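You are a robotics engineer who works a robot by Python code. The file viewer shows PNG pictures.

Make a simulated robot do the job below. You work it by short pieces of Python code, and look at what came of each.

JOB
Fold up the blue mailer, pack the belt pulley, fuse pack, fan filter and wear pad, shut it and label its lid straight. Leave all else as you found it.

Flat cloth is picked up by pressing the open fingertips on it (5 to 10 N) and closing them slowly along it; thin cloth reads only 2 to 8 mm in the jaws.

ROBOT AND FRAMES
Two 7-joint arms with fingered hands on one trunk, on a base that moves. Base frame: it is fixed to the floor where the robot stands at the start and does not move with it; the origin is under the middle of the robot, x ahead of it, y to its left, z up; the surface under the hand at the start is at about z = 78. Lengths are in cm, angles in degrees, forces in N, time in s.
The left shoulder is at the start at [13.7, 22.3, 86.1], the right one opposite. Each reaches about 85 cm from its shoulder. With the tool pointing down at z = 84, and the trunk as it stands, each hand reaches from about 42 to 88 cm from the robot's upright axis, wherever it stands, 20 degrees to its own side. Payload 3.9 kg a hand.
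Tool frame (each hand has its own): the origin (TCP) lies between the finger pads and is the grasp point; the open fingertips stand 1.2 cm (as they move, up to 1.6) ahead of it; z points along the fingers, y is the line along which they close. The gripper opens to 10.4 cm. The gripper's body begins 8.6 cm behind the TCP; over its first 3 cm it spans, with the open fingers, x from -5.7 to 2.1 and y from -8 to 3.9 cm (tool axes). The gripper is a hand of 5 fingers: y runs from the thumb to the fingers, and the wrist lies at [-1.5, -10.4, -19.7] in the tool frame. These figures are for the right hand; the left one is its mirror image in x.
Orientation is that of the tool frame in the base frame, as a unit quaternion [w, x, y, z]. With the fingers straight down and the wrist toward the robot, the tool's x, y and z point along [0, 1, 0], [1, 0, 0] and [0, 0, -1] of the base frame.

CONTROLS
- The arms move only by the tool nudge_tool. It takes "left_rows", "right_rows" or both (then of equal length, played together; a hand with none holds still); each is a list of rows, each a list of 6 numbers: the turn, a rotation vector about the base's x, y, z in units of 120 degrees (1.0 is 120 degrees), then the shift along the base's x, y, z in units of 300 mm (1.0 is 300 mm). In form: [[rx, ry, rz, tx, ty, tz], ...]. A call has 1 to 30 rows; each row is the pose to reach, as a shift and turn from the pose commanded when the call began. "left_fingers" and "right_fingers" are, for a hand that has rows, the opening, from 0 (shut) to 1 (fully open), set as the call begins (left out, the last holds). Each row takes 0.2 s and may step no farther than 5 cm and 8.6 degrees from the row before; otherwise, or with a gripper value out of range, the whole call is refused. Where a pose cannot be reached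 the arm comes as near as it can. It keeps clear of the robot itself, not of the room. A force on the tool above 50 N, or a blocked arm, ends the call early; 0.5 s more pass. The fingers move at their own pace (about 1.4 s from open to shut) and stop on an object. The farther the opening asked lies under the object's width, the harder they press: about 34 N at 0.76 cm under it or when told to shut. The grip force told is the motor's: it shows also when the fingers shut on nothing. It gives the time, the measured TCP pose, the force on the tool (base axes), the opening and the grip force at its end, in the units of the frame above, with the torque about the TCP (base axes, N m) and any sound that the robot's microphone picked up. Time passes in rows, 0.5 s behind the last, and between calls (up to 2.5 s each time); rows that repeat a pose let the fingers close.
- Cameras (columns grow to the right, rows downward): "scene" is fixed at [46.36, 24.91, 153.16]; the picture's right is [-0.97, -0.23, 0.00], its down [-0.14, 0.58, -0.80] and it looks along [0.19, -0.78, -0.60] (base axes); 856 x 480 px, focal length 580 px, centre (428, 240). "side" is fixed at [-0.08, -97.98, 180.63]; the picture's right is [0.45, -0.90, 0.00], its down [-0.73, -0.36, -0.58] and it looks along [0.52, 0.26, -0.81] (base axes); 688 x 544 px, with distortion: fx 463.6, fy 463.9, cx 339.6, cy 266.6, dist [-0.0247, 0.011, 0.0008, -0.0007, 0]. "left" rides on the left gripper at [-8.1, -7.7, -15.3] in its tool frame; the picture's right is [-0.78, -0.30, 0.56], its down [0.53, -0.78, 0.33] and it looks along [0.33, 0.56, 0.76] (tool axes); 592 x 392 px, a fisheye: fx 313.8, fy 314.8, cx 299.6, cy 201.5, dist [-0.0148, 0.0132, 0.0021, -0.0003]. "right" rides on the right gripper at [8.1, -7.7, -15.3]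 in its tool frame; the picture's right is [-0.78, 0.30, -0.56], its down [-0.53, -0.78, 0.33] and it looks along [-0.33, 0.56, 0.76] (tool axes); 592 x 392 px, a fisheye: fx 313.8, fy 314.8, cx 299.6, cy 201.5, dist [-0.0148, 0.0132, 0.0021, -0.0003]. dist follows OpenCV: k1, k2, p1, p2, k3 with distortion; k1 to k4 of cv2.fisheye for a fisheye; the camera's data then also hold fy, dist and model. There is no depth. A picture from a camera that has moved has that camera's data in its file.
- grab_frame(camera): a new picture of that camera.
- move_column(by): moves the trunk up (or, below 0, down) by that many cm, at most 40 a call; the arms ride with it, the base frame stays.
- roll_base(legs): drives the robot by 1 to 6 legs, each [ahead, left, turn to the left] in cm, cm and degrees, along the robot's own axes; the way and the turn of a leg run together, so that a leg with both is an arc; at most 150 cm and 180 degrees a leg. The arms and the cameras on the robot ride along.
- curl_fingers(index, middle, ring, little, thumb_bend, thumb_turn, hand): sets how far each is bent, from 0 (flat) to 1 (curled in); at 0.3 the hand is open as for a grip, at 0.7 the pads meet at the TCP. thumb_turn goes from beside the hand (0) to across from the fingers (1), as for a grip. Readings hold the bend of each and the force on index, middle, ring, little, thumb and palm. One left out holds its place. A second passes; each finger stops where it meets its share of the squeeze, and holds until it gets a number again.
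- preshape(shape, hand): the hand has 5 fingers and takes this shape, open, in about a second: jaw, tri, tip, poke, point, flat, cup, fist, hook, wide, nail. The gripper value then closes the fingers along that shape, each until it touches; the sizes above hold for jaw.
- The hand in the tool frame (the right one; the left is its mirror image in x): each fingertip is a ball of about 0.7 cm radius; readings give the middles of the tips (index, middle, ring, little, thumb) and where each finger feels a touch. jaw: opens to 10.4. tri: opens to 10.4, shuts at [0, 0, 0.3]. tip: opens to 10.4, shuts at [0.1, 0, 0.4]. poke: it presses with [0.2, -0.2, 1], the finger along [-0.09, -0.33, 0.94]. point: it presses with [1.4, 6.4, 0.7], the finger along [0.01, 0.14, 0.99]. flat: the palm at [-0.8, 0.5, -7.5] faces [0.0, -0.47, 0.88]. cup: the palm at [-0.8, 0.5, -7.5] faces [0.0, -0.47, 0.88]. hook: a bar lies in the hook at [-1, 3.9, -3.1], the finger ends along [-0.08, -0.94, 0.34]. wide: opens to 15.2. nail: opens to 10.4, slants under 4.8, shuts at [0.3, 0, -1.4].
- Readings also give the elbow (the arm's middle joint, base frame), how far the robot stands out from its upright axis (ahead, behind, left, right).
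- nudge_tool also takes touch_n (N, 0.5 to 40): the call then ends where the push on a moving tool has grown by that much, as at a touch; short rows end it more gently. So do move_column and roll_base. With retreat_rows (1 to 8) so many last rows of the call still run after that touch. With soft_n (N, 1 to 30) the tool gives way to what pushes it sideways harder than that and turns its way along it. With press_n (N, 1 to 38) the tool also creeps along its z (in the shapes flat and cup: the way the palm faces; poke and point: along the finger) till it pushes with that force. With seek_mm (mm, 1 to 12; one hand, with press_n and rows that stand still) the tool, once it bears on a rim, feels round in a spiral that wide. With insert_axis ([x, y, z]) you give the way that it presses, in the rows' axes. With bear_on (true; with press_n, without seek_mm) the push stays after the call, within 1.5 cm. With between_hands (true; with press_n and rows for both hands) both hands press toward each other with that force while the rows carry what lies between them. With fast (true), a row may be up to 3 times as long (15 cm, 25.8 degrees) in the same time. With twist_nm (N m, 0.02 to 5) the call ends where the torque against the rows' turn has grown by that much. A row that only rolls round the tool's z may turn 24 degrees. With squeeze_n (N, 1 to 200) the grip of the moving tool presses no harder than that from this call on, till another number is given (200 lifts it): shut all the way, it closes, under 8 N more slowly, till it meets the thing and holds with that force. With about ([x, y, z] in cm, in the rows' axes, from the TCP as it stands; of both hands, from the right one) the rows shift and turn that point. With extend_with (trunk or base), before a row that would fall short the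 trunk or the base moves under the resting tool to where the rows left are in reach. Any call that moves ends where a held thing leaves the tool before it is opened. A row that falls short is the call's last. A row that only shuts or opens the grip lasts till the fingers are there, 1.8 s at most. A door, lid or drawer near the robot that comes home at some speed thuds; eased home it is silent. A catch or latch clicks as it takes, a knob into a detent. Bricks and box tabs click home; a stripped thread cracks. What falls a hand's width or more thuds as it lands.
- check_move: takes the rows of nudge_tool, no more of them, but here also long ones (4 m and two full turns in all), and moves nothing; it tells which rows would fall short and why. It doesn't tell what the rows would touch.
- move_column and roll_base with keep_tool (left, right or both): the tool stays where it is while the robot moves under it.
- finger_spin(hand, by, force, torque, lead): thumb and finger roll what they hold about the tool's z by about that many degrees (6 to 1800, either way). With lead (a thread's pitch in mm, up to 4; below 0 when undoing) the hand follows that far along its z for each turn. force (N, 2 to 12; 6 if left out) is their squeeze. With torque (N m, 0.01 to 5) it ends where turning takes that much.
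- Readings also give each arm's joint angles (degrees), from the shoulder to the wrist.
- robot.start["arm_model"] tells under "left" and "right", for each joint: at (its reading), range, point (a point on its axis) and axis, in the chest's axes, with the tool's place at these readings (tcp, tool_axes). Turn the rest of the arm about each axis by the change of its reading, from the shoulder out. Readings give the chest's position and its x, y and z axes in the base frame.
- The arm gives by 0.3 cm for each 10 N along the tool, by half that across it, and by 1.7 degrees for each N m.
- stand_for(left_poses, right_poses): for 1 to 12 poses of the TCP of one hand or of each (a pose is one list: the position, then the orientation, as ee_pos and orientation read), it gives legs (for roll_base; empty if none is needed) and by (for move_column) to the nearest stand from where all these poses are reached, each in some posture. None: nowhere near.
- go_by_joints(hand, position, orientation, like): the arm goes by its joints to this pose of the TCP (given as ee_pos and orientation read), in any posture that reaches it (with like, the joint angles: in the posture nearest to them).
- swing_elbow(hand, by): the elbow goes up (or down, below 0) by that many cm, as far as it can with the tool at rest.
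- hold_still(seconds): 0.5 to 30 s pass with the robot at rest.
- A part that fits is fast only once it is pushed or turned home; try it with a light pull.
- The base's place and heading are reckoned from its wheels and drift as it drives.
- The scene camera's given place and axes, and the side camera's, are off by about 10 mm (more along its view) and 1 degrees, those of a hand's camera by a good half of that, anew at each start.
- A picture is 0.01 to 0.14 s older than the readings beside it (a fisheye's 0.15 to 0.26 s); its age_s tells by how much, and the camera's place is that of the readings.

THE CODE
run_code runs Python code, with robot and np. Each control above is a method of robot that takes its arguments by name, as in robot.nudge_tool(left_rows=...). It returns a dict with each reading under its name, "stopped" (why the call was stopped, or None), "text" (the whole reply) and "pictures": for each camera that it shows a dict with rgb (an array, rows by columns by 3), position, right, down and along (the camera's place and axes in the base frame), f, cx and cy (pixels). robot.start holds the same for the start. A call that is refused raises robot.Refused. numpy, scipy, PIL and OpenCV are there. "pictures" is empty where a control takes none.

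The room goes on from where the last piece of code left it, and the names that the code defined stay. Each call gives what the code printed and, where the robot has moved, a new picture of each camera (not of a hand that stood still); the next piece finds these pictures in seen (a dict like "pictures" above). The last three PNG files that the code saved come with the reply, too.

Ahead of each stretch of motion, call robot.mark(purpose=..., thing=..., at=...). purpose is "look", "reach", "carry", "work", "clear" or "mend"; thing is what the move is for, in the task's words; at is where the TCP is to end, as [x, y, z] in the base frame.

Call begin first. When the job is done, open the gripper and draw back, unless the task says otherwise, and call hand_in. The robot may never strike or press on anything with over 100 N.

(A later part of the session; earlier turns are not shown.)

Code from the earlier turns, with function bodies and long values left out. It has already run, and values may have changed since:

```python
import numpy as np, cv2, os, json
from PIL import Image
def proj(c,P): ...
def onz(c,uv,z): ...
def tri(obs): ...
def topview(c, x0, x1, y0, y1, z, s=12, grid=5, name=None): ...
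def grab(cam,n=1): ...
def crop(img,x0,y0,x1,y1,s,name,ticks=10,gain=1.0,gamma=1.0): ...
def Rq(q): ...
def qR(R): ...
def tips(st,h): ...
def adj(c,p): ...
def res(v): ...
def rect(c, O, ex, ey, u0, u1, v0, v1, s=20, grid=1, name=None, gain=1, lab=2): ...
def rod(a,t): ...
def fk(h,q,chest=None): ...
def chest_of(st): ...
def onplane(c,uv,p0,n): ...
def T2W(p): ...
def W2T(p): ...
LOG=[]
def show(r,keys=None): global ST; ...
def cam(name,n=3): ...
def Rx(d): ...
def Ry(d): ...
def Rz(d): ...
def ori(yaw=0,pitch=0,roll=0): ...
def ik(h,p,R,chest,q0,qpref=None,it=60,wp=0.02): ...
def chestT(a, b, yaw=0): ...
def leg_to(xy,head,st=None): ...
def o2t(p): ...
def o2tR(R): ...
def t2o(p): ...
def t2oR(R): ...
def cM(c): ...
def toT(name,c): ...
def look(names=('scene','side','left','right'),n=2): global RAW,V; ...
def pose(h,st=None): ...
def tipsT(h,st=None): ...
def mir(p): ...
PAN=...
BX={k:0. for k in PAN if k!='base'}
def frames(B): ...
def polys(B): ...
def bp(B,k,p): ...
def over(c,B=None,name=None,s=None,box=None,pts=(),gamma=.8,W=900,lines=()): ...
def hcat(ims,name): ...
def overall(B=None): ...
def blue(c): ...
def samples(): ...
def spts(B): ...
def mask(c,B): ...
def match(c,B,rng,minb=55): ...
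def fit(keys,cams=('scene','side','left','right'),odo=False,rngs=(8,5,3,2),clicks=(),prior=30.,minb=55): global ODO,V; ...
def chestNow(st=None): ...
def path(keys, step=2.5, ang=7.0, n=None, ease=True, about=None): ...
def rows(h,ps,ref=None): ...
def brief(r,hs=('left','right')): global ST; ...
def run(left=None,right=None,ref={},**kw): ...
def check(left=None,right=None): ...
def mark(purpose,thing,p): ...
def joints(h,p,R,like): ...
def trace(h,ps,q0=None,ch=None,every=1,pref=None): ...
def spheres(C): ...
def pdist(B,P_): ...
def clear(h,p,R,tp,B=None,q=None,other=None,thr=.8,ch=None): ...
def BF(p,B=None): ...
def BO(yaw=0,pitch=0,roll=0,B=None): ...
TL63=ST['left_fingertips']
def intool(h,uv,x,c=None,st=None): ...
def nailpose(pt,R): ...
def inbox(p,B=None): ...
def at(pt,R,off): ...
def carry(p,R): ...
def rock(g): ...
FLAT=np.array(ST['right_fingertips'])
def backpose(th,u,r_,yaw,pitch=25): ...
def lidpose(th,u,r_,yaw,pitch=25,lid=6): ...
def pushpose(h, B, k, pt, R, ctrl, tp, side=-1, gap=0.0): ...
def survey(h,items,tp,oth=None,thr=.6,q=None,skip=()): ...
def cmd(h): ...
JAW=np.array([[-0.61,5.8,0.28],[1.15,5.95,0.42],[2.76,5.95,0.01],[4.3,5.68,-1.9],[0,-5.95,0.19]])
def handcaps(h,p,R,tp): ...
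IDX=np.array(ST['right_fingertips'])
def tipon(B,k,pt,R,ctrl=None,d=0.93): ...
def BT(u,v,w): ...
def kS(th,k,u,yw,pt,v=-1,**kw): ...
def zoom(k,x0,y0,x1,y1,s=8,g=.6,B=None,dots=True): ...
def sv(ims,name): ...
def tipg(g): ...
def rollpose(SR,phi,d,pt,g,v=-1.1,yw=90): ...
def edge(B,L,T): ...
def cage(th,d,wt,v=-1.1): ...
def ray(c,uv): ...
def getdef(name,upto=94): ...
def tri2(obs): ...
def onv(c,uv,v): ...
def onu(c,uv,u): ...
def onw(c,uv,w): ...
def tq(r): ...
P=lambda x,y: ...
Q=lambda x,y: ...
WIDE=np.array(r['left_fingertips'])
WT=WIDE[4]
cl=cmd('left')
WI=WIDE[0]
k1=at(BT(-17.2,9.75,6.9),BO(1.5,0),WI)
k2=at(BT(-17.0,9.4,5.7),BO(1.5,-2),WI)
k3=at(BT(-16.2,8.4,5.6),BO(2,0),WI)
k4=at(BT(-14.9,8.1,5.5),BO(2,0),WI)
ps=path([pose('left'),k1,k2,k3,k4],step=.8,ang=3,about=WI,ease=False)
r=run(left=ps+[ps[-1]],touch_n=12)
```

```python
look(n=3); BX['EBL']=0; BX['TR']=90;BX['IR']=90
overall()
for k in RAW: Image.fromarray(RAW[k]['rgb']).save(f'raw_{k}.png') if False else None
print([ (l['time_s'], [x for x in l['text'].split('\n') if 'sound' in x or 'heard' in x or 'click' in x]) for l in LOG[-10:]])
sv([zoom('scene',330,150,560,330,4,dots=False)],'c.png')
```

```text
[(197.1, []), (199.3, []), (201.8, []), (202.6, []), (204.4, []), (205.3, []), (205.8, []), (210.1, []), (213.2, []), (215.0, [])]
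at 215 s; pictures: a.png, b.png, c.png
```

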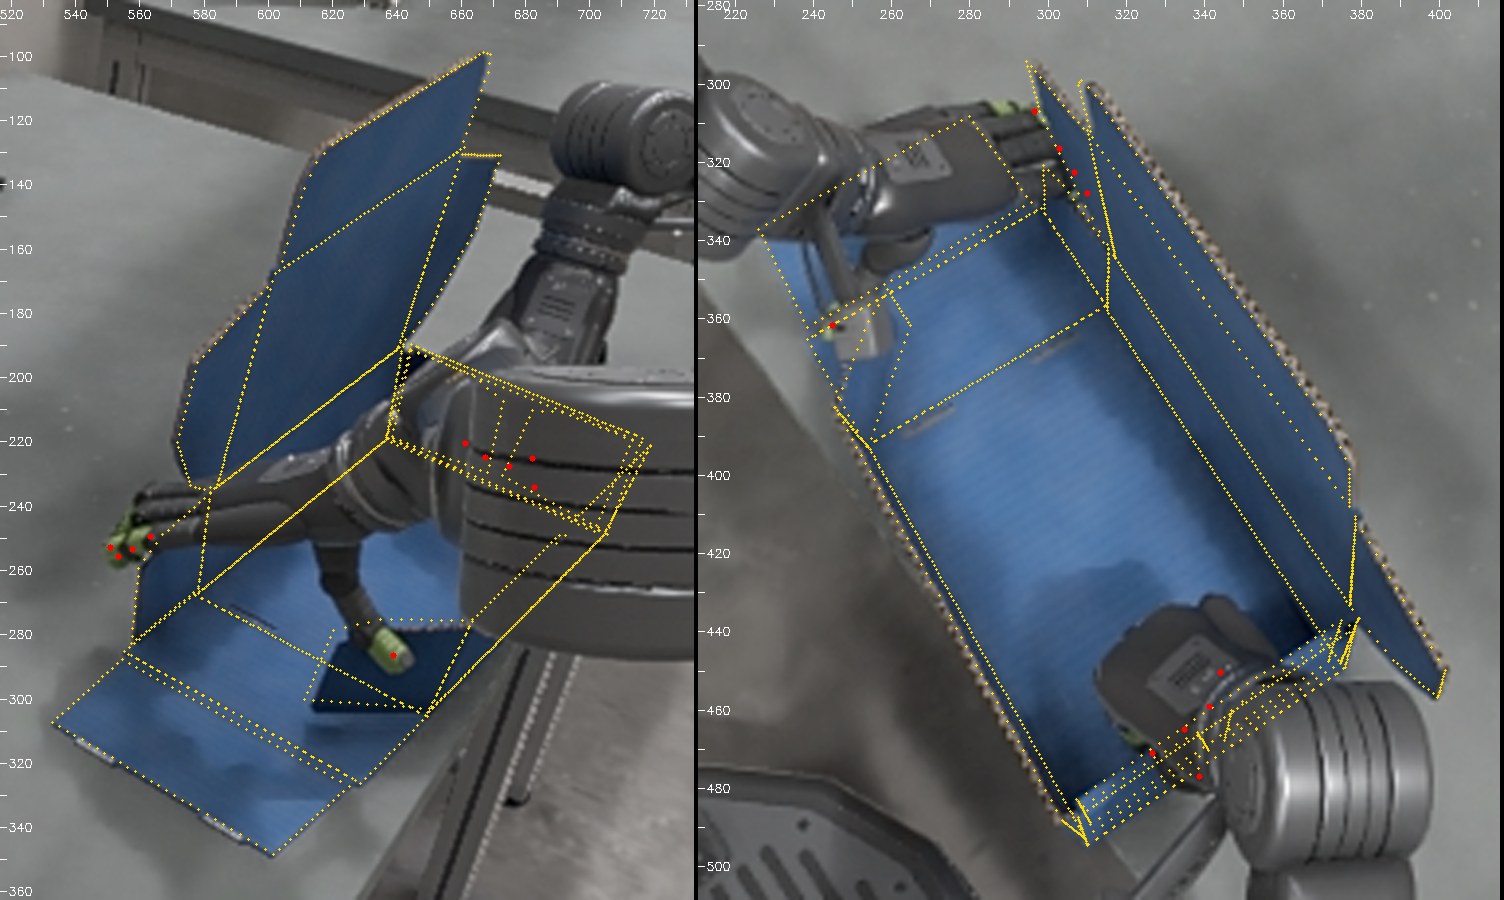

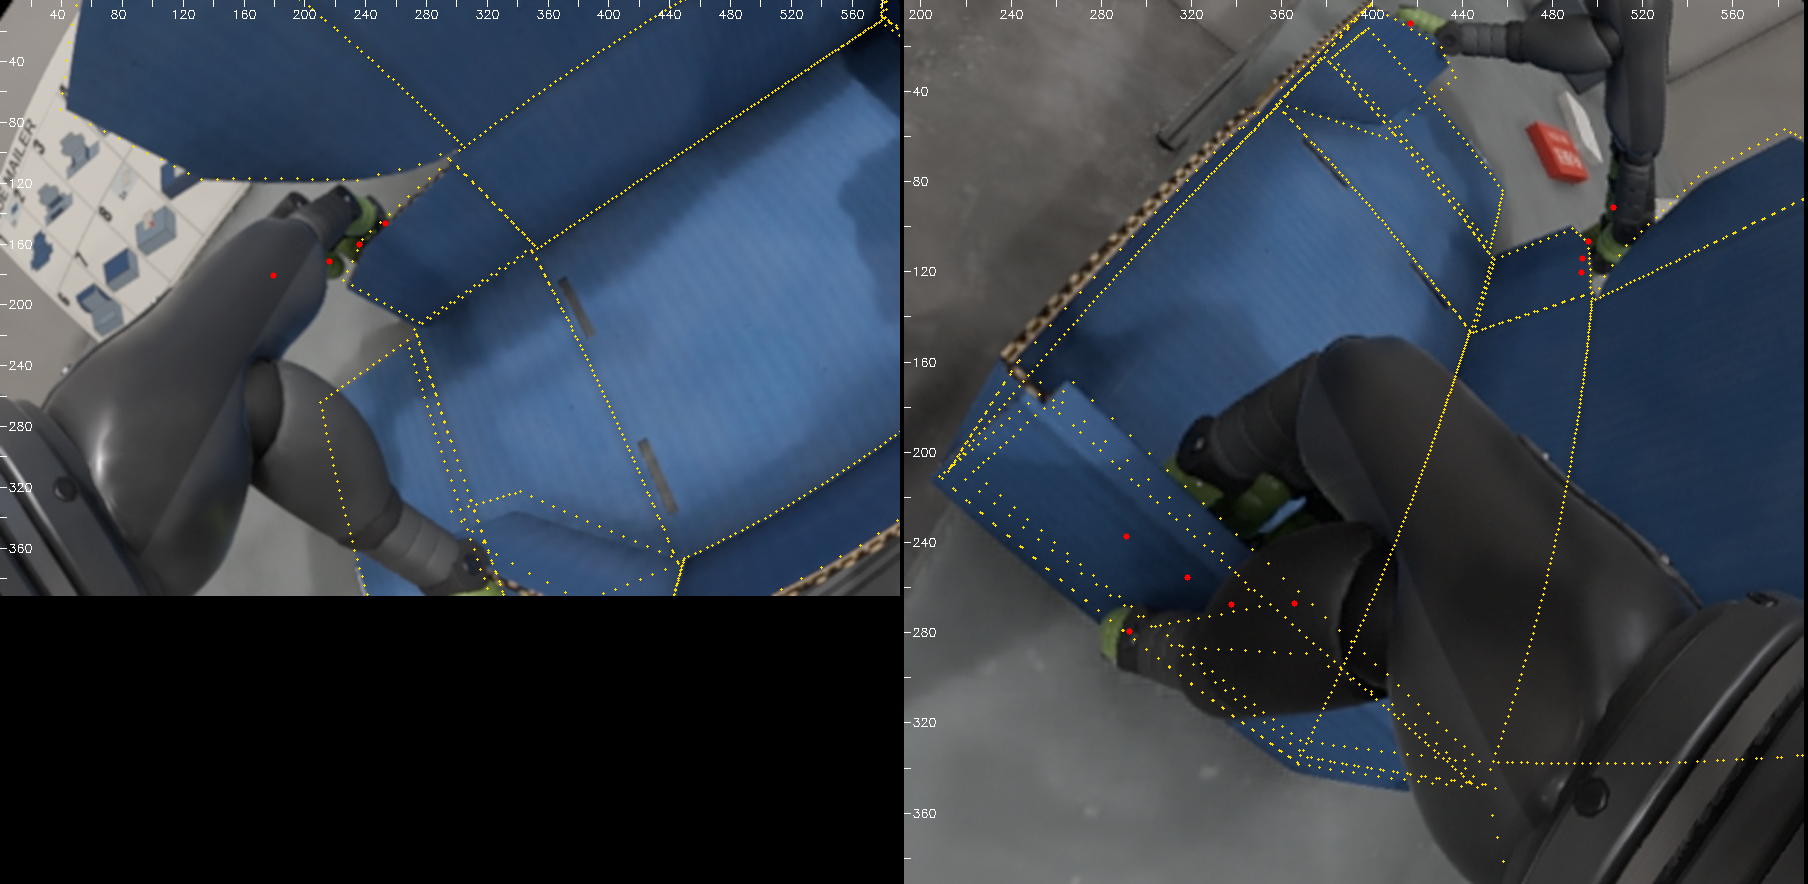

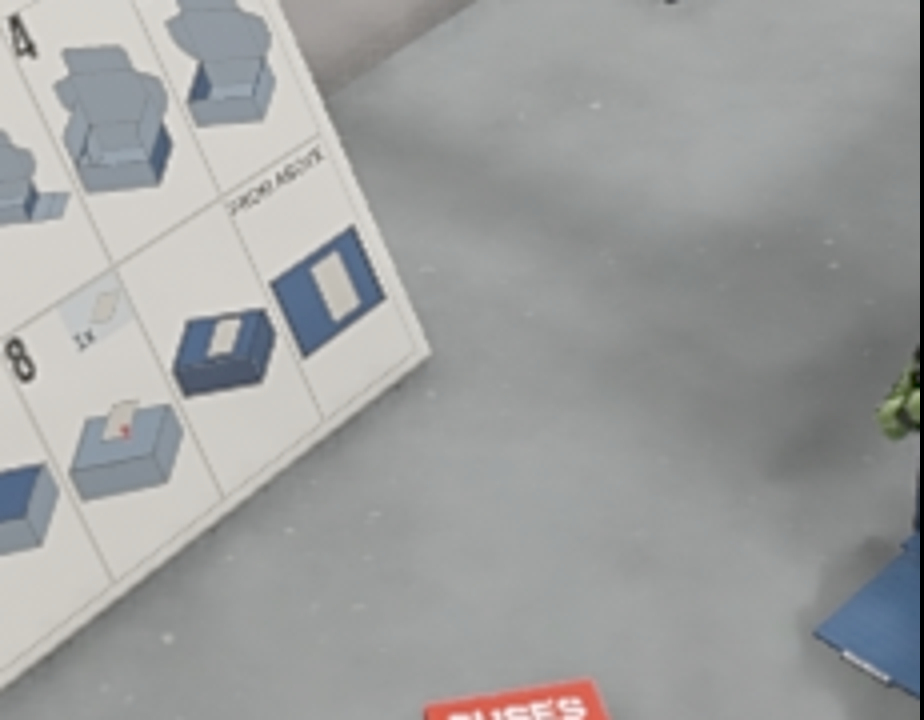

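```python
sv([zoom('right',190,120,390,300,6,dots=False)],'a.png')
sv([zoom('side',280,420,410,510,9,dots=False)],'b.png')
sv([zoom('left',470,0,592,140,6,dots=False),zoom('right',330,280,480,392,6,dots=False)],'c.png')
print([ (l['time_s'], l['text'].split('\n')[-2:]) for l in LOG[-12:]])
print(inbox(tipsT('right')))
print(getdef('frames')[1])
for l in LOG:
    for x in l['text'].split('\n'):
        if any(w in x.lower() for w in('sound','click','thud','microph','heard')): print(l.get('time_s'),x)
```

```text
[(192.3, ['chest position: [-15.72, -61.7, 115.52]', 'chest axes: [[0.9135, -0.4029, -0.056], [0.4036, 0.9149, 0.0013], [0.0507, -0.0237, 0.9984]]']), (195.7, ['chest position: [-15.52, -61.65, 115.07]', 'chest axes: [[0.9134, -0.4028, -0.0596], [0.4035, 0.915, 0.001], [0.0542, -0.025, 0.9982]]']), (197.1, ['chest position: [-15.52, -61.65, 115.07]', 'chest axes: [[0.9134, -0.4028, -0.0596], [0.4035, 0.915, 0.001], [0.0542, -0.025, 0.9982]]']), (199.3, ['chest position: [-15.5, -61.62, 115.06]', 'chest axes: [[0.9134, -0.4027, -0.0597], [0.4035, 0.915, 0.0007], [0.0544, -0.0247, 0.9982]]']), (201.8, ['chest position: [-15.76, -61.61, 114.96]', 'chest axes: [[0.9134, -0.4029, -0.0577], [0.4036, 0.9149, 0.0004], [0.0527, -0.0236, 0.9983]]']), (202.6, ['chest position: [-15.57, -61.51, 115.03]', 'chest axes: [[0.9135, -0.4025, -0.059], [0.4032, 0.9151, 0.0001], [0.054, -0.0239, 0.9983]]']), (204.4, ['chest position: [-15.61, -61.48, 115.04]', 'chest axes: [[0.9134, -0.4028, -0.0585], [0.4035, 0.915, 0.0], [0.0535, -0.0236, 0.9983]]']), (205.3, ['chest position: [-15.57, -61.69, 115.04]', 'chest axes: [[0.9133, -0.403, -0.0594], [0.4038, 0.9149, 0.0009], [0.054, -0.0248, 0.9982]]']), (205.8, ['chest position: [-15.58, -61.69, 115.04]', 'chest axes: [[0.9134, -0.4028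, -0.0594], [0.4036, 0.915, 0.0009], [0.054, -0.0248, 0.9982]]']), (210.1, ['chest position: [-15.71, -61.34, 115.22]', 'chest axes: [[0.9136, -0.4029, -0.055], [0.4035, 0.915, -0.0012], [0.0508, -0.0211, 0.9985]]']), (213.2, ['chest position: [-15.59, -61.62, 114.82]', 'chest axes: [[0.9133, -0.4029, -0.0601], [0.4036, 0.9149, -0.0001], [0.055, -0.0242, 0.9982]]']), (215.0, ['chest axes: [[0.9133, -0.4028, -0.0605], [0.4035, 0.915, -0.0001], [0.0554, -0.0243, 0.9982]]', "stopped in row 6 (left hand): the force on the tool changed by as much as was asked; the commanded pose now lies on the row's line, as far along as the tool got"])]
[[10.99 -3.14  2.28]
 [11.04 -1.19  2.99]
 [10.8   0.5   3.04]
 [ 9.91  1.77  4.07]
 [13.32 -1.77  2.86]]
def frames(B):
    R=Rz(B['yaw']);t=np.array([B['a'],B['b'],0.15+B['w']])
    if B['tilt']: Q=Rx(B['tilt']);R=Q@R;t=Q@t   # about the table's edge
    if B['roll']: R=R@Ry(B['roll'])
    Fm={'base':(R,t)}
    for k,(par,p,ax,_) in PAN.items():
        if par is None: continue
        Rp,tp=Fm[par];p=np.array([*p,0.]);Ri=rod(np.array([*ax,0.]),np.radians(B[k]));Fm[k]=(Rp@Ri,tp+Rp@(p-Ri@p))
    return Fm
at 215 s; pictures: a.png, b.png, c.png
```

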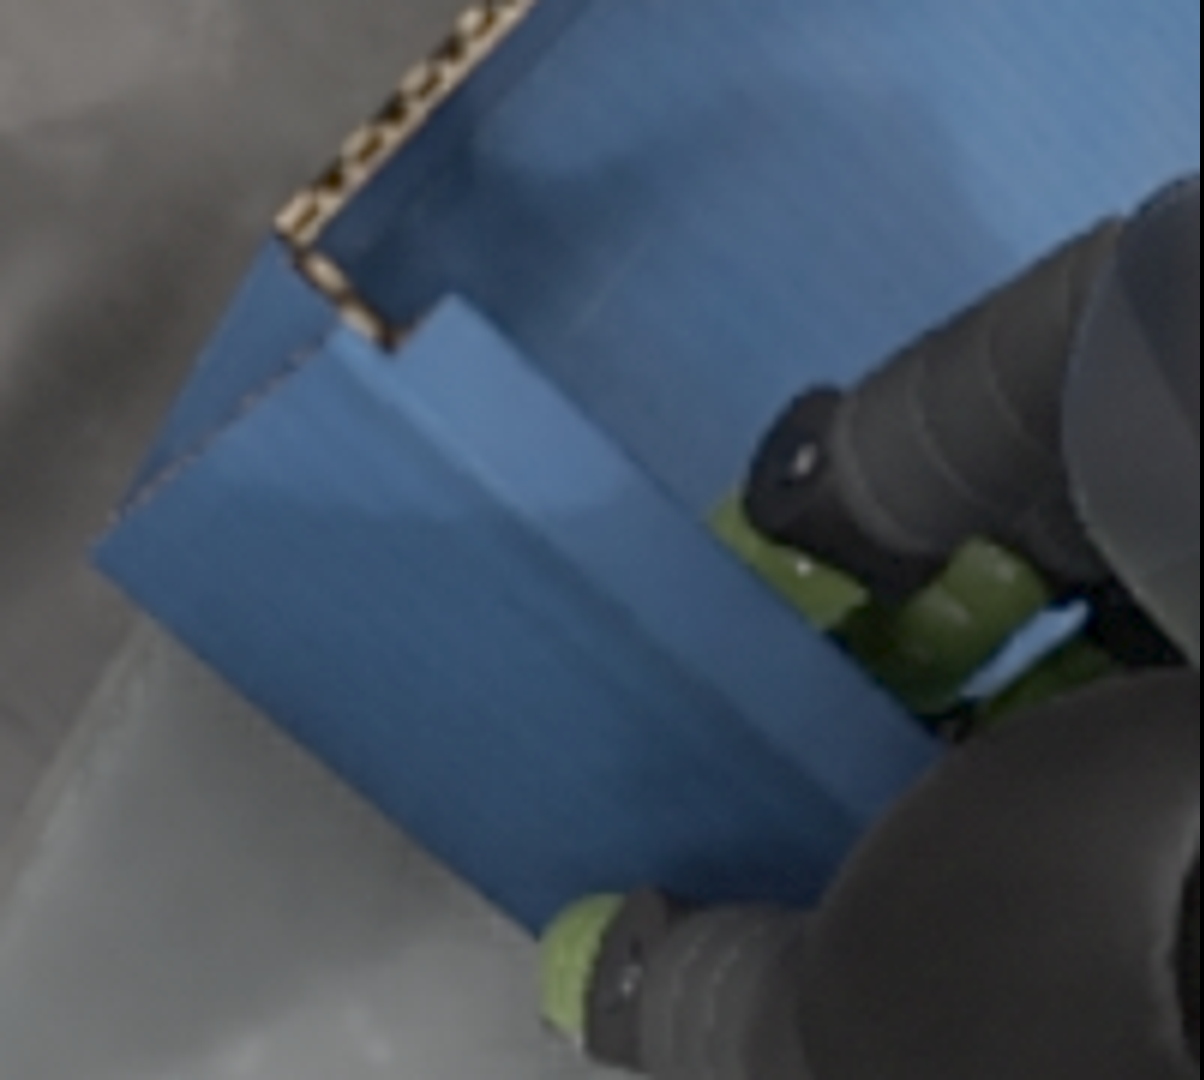

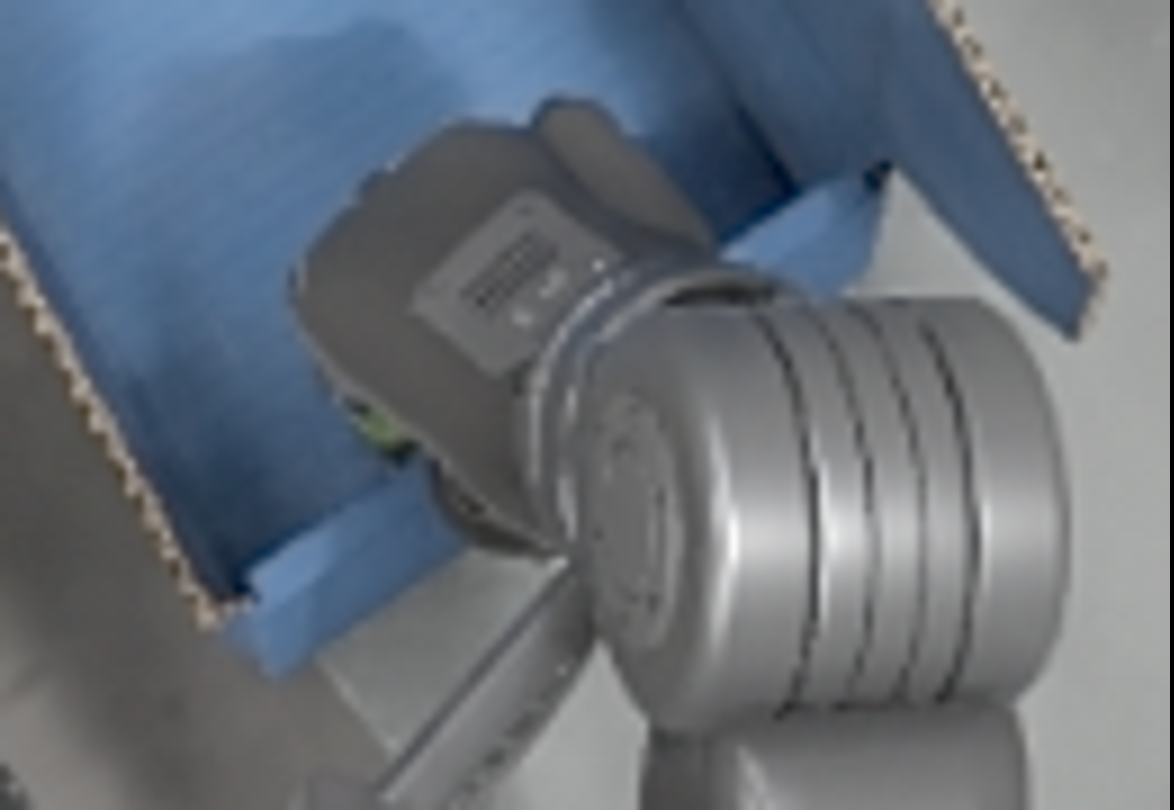

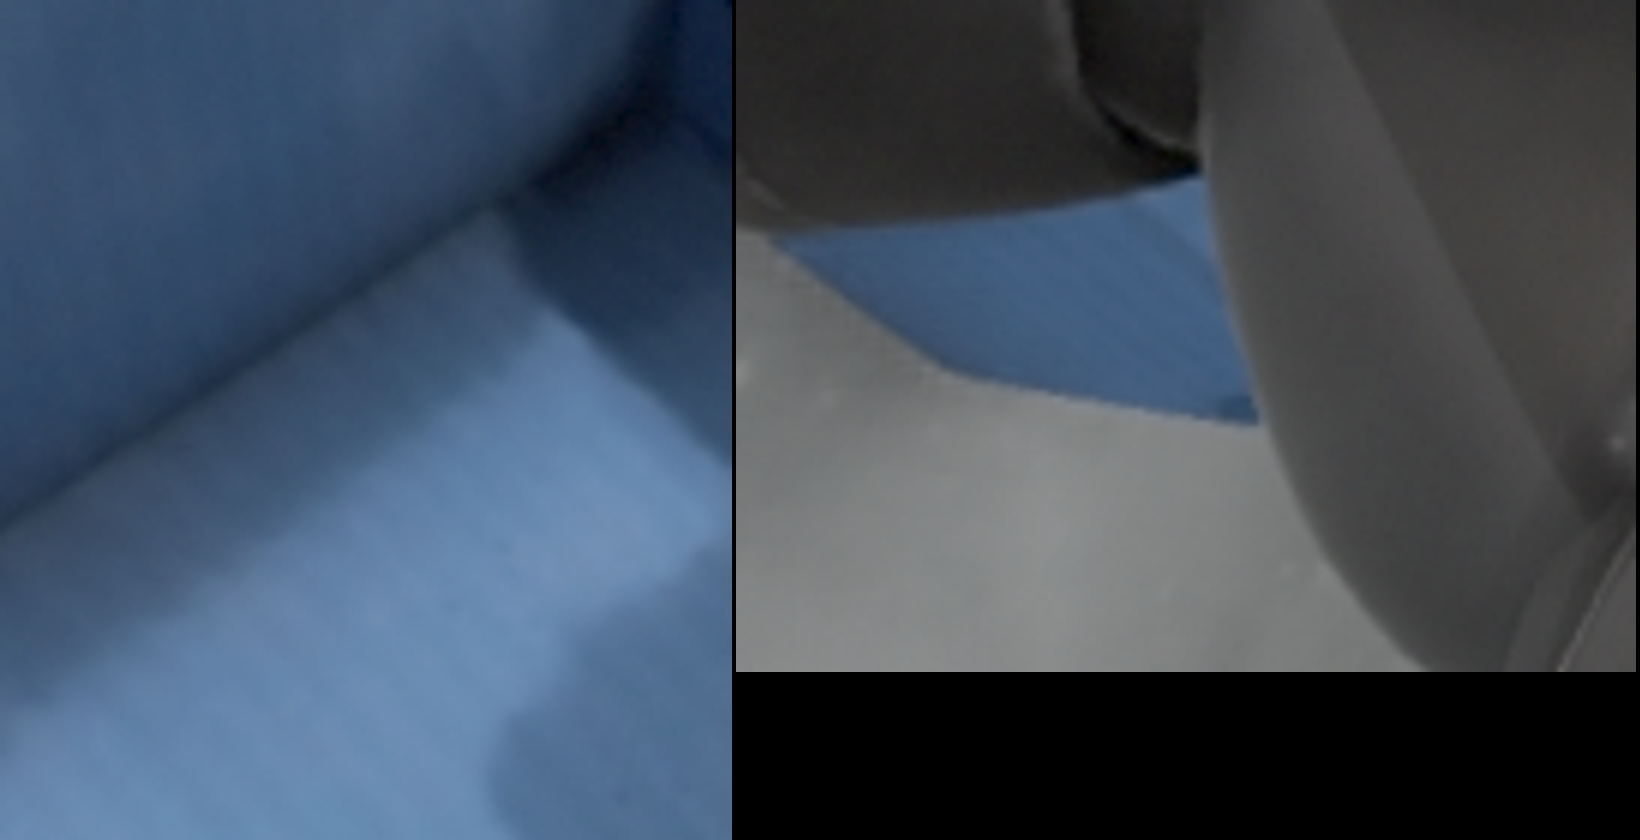

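```python
BX['TR']=65;BX['IR']=113;BX['EFL']=40
fit(['a','b','yaw','F','B','LID','TK','SR'])
print(PAN)
for nm,uv in [('strip outer',(245.8,175)),('strip inner',(265.8,168.8)),('outer bottom',(205.5,212)),('front top',(236.5,158))]:
    print(nm,'on v=-7.6',onv('right',uv,-7.6),'on v=-7.85',onv('right',uv,-7.85))
sv([zoom('right',190,120,390,300,6)],'a.png')
print(getdef('tq')[1]); print(getdef('survey')[1]); print(getdef('handcaps')[1]); print(getdef('rollpose')[1]); print(getdef('cage')[1]); print(getdef('tipg')[1]); print(getdef('tipon')[1])
```

```text
{'a': (0.03, 0.0), 'b': (8.07, 0.0), 'yaw': (-7.77, 0.1), 'F': (87.68, 0.3), 'B': (83.07, 0.6), 'LID': (9.99, 0.9), 'TK': (1.29, 0.9), 'SR': (84.49, 1.3)} ODO [-0.5  0.   0. ] {'scene': 146, 'side': 232, 'left': 40, 'right': 153} med 0.5
{'base': (None, None, None, [(-12.55, -8), (12.55, -8), (12.55, 8), (-12.55, 8)]), 'F': ('base', (0, -8), (-1, 0), [(-12.25, -8), (-12.25, -15.8), (-1.1, -15.8), (-0.6, -14.8), (0.6, -14.8), (1.1, -15.8), (12.25, -15.8), (12.25, -8)]), 'B': ('base', (0, 8), (1, 0), [(-12.25, 8), (12.25, 8), (12.25, 15.8), (-12.25, 15.8)]), 'LID': ('B', (0, 15.8), (1, 0), [(-11.5, 15.8), (11.5, 15.8), (11.5, 31.4), (-11.5, 31.4)]), 'TK': ('LID', (0, 31.4), (1, 0), [(-11, 31.4), (11, 31.4), (11, 36.8), (10.4, 38.2), (9, 38.8), (-9, 38.8), (-10.4, 38.2), (-11, 36.8)]), 'EFR': ('F', (12.25, 0), (0, -1), [(12.25, -8.35), (19.8, -8.35), (19.8, -14.1), (17.4, -15.3), (12.25, -15.7)]), 'EBR': ('B', (12.25, 0), (0, -1), [(12.25, 8.35), (19.8, 8.35), (19.8, 14.1), (17.4, 15.3), (12.25, 15.7)]), 'SR': ('base', (12.55, 0), (0, -1), [(12.55, -8.1), (20.4, -8.1), (20.4, 8.1), (12.55, 8.1)]), 'TR': ('SR', (20.4, 0), (0, -1), [(20.4, -7.75), (21.1, -7.75), (21.1, 7.75), (20.4, 7.75)]), 'IR': ('TR', (21.1, 0), (0, -1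), [(21.1, -7.75), (28.7, -7.45), (28.7, 7.45), (21.1, 7.75)]), 'DR': ('LID', (11.5, 0), (0, -1), [(11.5, 16.0), (13.2, 16.5), (15.2, 17.9), (18.4, 22.8), (18.4, 28.4), (11.5, 30.9)]), 'EFL': ('F', (-12.25, 0), (0, 1), [(-12.25, -8.35), (-19.8, -8.35), (-19.8, -14.1), (-17.4, -15.3), (-12.25, -15.7)]), 'EBL': ('B', (-12.25, 0), (0, 1), [(-12.25, 8.35), (-19.8, 8.35), (-19.8, 14.1), (-17.4, 15.3), (-12.25, 15.7)]), 'SL': ('base', (-12.55, 0), (0, 1), [(-12.55, -8.1), (-20.4, -8.1), (-20.4, 8.1), (-12.55, 8.1)]), 'TL': ('SL', (-20.4, 0), (0, 1), [(-20.4, -7.75), (-21.1, -7.75), (-21.1, 7.75), (-20.4, 7.75)]), 'IL': ('TL', (-21.1, 0), (0, 1), [(-21.1, -7.75), (-28.7, -7.45), (-28.7, 7.45), (-21.1, 7.75)]), 'DL': ('LID', (-11.5, 0), (0, 1), [(-11.5, 16.0), (-13.2, 16.5), (-15.2, 17.9), (-18.4, 22.8), (-18.4, 28.4), (-11.5, 30.9)])}
Traceback (most recent call last):
  File "code113", line 5, in <module>
    print(nm,'on v=-7.6',onv('right',uv,-7.6),'on v=-7.85',onv('right',uv,-7.85))
                         ~~~^^^^^^^^^^^^^^^^^
  File "code96", line 6, in onv
    o=inbox(np.array(c['position']));d=inbox(np.array(c['position'])+ray(c,uv)[0])-o;return o+d*(v-o[1])/d[1]
                     ~^^^^^^^^^^^^
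TypeError: string indices must be integers, not 'str'
at 215 s; pictures: none, as the robot has not moved
```

```python
for nm,uv in [('strip outer',(245.8,175)),('strip inner',(265.8,168.8)),('outer bottom',(205.5,212)),('front top',(236.5,158))]:
    print(nm,'on v=-7.6',onv(V['right'],uv,-7.6),'on v=-7.85',onv(V['right'],uv,-7.85))
sv([zoom('right',190,120,390,300,6)],'a.png')
sv([zoom('side',280,290,410,510,5),zoom('scene',540,90,700,330,5)],'b.png')
for n in ['tq','survey','handcaps','rollpose','cage','tipg','tipon','ori','BO','at']: print(getdef(n)[1])
```

```text
strip outer on v=-7.6 [11.62 -7.6   5.6 ] on v=-7.85 [13.32 -7.85  8.94]
strip inner on v=-7.6 [13.5  -7.6  10.63] on v=-7.85 [14.76 -7.85 12.79]
outer bottom on v=-7.6 [12.42 -7.6  -1.09] on v=-7.85 [13.93 -7.85  3.83]
front top on v=-7.6 [-42.7   -7.6  -95.48] on v=-7.85 [-28.17  -7.85 -68.25]
Traceback (most recent call last):
  File "code114", line 5, in <module>
    for n in ['tq','survey','handcaps','rollpose','cage','tipg','tipon','ori','BO','at']: print(getdef(n)[1])
                                                                                                ~~~~~~~~~^^^
TypeError: 'NoneType' object is not subscriptable
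at 215 s; pictures: a.png, b.png
```

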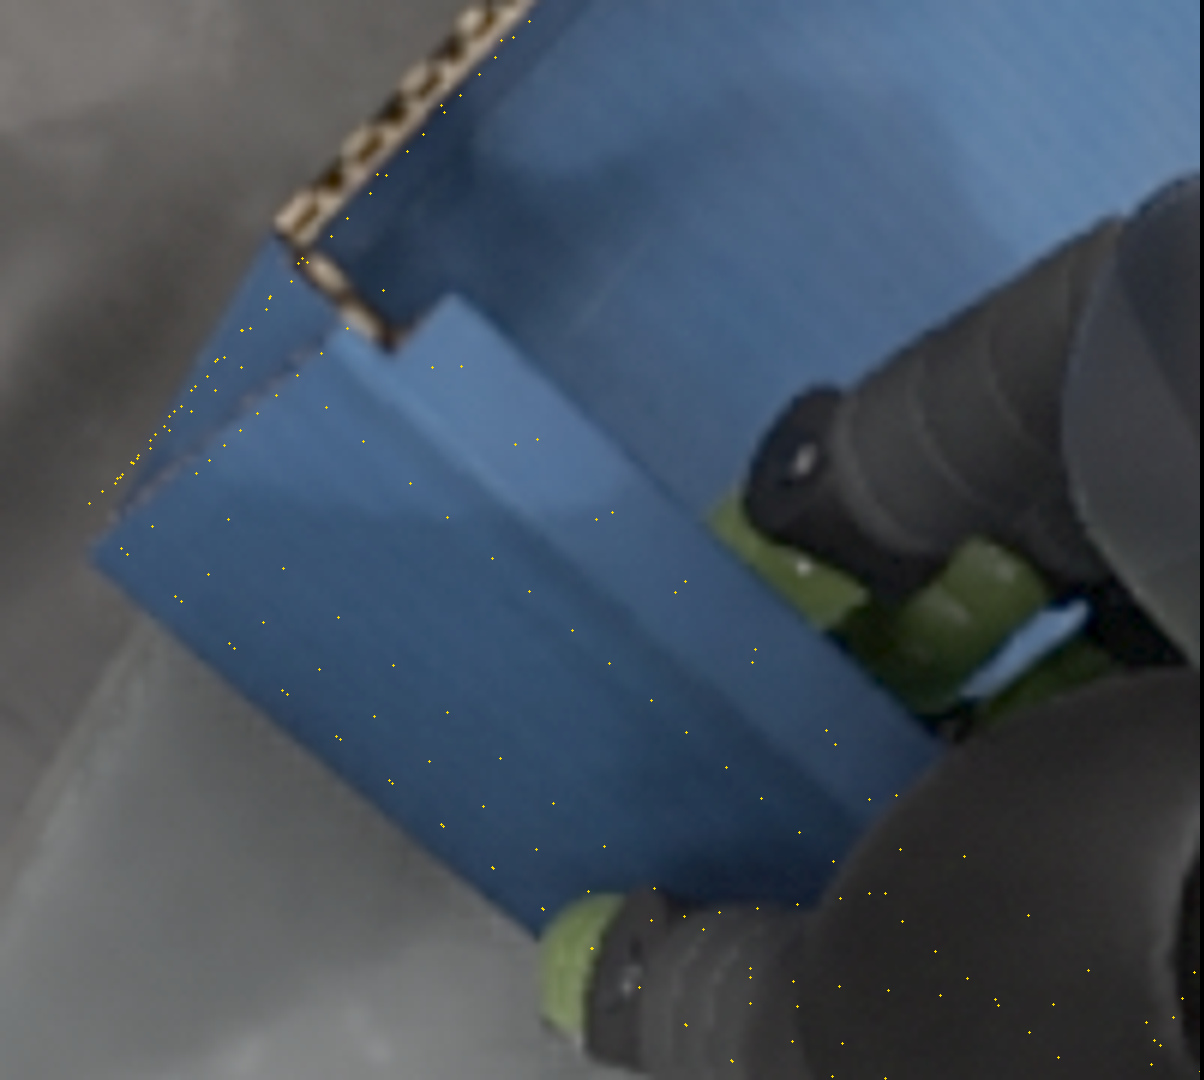

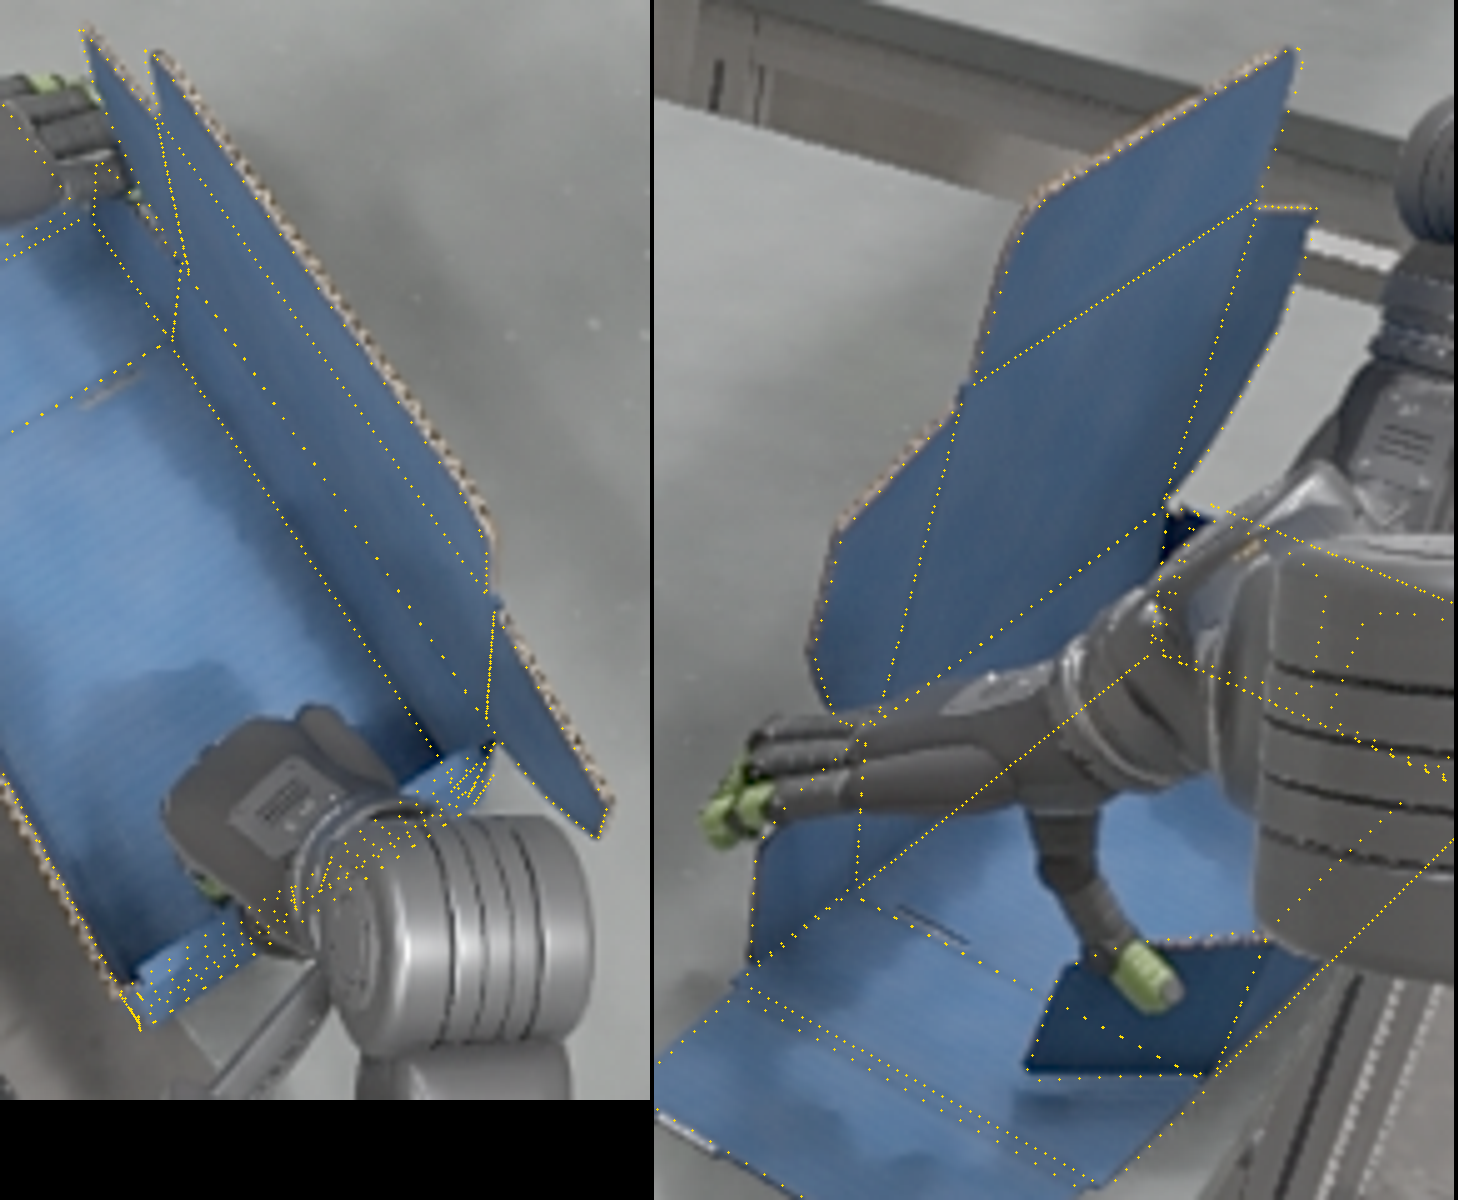

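```python
import inspect
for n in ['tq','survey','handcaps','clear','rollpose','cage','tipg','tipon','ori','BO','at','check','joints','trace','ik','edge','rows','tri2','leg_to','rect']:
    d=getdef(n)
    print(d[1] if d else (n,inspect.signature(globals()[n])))
print(WIDE,FLAT,JAW,IDX,TL63)
print(robot.start['arm_model']['left'])
```

```text
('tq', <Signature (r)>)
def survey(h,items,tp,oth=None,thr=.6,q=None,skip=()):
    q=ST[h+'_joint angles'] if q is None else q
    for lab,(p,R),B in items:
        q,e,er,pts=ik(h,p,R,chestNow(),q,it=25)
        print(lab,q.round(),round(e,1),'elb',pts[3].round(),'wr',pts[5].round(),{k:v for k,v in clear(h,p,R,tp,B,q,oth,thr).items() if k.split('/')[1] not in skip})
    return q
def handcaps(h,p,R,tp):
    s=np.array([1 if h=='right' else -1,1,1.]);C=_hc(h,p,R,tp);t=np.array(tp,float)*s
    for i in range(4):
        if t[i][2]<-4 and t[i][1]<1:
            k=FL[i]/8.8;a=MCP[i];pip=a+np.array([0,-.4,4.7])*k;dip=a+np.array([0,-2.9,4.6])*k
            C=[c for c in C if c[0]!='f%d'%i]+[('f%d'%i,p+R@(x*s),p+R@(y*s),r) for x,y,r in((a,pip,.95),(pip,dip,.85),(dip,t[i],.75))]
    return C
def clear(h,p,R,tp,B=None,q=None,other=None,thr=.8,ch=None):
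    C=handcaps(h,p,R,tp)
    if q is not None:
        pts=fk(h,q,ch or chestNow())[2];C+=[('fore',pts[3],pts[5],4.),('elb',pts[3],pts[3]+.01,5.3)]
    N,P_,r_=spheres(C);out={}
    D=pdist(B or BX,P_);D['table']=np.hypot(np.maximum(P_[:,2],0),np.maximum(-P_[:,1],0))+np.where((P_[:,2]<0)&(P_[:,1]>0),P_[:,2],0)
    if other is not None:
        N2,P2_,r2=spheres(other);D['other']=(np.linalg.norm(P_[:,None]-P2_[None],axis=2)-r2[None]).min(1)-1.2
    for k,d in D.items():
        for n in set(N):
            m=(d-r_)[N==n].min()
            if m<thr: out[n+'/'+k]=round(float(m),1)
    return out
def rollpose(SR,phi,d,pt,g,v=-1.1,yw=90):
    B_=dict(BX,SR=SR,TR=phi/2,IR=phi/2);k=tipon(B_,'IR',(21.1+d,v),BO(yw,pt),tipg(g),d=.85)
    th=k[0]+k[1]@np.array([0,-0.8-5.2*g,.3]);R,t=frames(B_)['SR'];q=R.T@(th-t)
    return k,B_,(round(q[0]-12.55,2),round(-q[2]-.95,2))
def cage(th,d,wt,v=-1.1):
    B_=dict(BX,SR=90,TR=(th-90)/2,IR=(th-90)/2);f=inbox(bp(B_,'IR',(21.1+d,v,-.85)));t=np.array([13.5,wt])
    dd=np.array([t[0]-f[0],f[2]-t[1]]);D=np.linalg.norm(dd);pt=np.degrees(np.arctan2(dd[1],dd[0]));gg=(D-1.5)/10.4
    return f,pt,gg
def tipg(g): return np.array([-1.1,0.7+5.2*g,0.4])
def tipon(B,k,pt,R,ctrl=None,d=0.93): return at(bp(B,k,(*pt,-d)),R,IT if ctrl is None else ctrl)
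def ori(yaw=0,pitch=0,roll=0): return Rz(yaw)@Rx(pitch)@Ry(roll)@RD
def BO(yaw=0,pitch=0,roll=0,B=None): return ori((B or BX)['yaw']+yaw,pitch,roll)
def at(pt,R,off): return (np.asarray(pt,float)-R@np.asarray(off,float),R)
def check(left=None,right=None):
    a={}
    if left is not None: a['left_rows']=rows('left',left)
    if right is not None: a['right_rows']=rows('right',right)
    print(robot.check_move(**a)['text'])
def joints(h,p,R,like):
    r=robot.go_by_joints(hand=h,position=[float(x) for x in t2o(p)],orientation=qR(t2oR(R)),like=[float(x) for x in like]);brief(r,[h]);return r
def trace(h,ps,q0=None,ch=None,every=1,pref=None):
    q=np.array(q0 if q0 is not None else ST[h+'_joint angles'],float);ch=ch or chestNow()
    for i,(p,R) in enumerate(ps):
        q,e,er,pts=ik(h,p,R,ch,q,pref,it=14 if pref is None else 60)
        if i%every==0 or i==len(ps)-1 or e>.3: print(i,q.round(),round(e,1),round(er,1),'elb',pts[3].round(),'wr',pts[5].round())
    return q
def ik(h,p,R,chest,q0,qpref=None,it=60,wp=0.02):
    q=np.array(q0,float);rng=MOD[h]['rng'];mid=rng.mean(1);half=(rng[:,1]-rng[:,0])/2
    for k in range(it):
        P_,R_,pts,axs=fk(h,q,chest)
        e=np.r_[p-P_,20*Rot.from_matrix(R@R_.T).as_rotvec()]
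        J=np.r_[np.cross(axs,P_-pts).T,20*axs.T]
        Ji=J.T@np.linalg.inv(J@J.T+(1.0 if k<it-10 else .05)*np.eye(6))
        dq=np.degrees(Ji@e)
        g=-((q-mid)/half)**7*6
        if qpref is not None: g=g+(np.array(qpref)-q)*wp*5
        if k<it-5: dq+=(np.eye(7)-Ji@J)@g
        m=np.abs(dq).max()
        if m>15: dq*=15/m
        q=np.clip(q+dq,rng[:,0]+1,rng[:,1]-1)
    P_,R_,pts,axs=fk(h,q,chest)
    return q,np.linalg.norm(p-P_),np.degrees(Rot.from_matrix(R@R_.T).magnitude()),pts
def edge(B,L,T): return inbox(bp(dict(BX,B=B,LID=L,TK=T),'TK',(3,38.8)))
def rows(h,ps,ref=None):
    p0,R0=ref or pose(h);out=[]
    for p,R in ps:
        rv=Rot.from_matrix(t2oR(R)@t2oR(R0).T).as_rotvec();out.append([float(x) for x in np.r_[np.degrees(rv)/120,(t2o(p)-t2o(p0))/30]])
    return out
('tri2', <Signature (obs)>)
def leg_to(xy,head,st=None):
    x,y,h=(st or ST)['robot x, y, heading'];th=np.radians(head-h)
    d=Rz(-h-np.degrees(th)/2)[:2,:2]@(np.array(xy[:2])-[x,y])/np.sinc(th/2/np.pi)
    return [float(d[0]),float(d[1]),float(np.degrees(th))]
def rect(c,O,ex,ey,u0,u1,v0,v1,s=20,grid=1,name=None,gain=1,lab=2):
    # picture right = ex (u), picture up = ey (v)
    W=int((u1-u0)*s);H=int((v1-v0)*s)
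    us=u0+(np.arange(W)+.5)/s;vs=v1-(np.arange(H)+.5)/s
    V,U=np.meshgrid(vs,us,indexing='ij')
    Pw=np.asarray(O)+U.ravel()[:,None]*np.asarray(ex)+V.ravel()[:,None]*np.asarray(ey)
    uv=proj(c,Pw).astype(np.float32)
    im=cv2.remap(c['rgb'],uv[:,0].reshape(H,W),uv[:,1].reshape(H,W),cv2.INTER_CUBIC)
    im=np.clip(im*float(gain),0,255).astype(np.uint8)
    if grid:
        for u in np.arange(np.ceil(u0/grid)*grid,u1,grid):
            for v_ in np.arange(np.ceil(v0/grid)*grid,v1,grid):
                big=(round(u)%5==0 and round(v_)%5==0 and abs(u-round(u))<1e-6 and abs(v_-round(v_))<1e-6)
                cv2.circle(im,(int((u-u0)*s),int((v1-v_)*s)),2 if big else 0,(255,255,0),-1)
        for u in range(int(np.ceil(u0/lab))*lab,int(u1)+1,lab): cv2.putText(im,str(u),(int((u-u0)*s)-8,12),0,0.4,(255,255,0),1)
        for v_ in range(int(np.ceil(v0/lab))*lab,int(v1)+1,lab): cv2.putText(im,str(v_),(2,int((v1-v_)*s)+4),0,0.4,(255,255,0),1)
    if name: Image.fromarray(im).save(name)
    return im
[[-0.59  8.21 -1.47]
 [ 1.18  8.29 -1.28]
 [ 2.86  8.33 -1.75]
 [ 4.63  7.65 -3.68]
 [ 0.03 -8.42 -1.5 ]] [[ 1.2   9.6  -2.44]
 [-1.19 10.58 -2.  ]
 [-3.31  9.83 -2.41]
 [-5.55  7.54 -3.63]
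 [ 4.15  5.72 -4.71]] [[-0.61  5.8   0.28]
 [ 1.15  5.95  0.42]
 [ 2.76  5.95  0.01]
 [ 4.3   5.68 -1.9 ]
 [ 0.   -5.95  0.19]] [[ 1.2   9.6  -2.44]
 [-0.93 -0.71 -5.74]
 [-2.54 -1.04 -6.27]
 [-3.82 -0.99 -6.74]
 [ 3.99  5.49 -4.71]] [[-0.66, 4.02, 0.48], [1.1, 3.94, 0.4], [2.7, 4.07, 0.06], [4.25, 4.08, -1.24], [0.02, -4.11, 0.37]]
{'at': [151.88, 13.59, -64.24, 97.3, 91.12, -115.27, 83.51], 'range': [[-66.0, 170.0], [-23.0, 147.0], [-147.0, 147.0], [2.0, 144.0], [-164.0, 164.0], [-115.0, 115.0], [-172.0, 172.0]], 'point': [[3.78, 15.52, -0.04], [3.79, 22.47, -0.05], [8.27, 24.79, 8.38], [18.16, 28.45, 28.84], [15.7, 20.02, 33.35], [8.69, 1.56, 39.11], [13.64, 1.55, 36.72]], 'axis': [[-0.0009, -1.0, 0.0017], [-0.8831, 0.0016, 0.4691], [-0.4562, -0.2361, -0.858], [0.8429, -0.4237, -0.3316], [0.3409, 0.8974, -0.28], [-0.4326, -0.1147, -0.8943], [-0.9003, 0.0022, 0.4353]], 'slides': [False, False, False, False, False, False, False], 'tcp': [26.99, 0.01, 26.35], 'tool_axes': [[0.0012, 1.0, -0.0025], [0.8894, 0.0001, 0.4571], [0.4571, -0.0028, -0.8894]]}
at 215 s; pictures: none, as the robot has not moved
```

```python
def zp(k,x0,y0,x1,y1,s=6,pts=None,g=.6,dots=True,B=None):
    im=zoom(k,x0,y0,x1,y1,s,g,B,dots)
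    if pts is not None:
        for u,v in proj(V[k],np.array(pts)):
            if x0<=u<x1 and y0<=v<y1: cv2.circle(im,(int((u-x0+.5)*s),int((v-y0+.5)*s)),3,(255,0,0),-1)
    for u in range((x0//20+1)*20,x1,20): cv2.putText(im,str(u),(int((u-x0+.5)*s)-12,12),0,.4,(255,255,255),1);cv2.line(im,(int((u-x0+.5)*s),14),(int((u-x0+.5)*s),22),(255,255,255),1)
    for v in range((y0//20+1)*20,y1,20): cv2.putText(im,str(v),(10,int((v-y0+.5)*s)+4),0,.4,(255,255,255),1);cv2.line(im,(0,int((v-y0+.5)*s)),(8,int((v-y0+.5)*s)),(255,255,255),1)
    return im
sl=[BT(-11.9,v,.29) for v in(-5.85,-2.65,2.65,5.85)]
sv([zp('left',200,80,480,392,4,sl)],'a.png')
sv([zp('side',220,300,330,420,7,sl),zp('scene',540,230,680,340,7,sl)],'b.png')
sv([zp('right',330,0,520,170,6,sl)],'c.png')
```

```text
at 215 s; pictures: a.png, b.png, c.png
```

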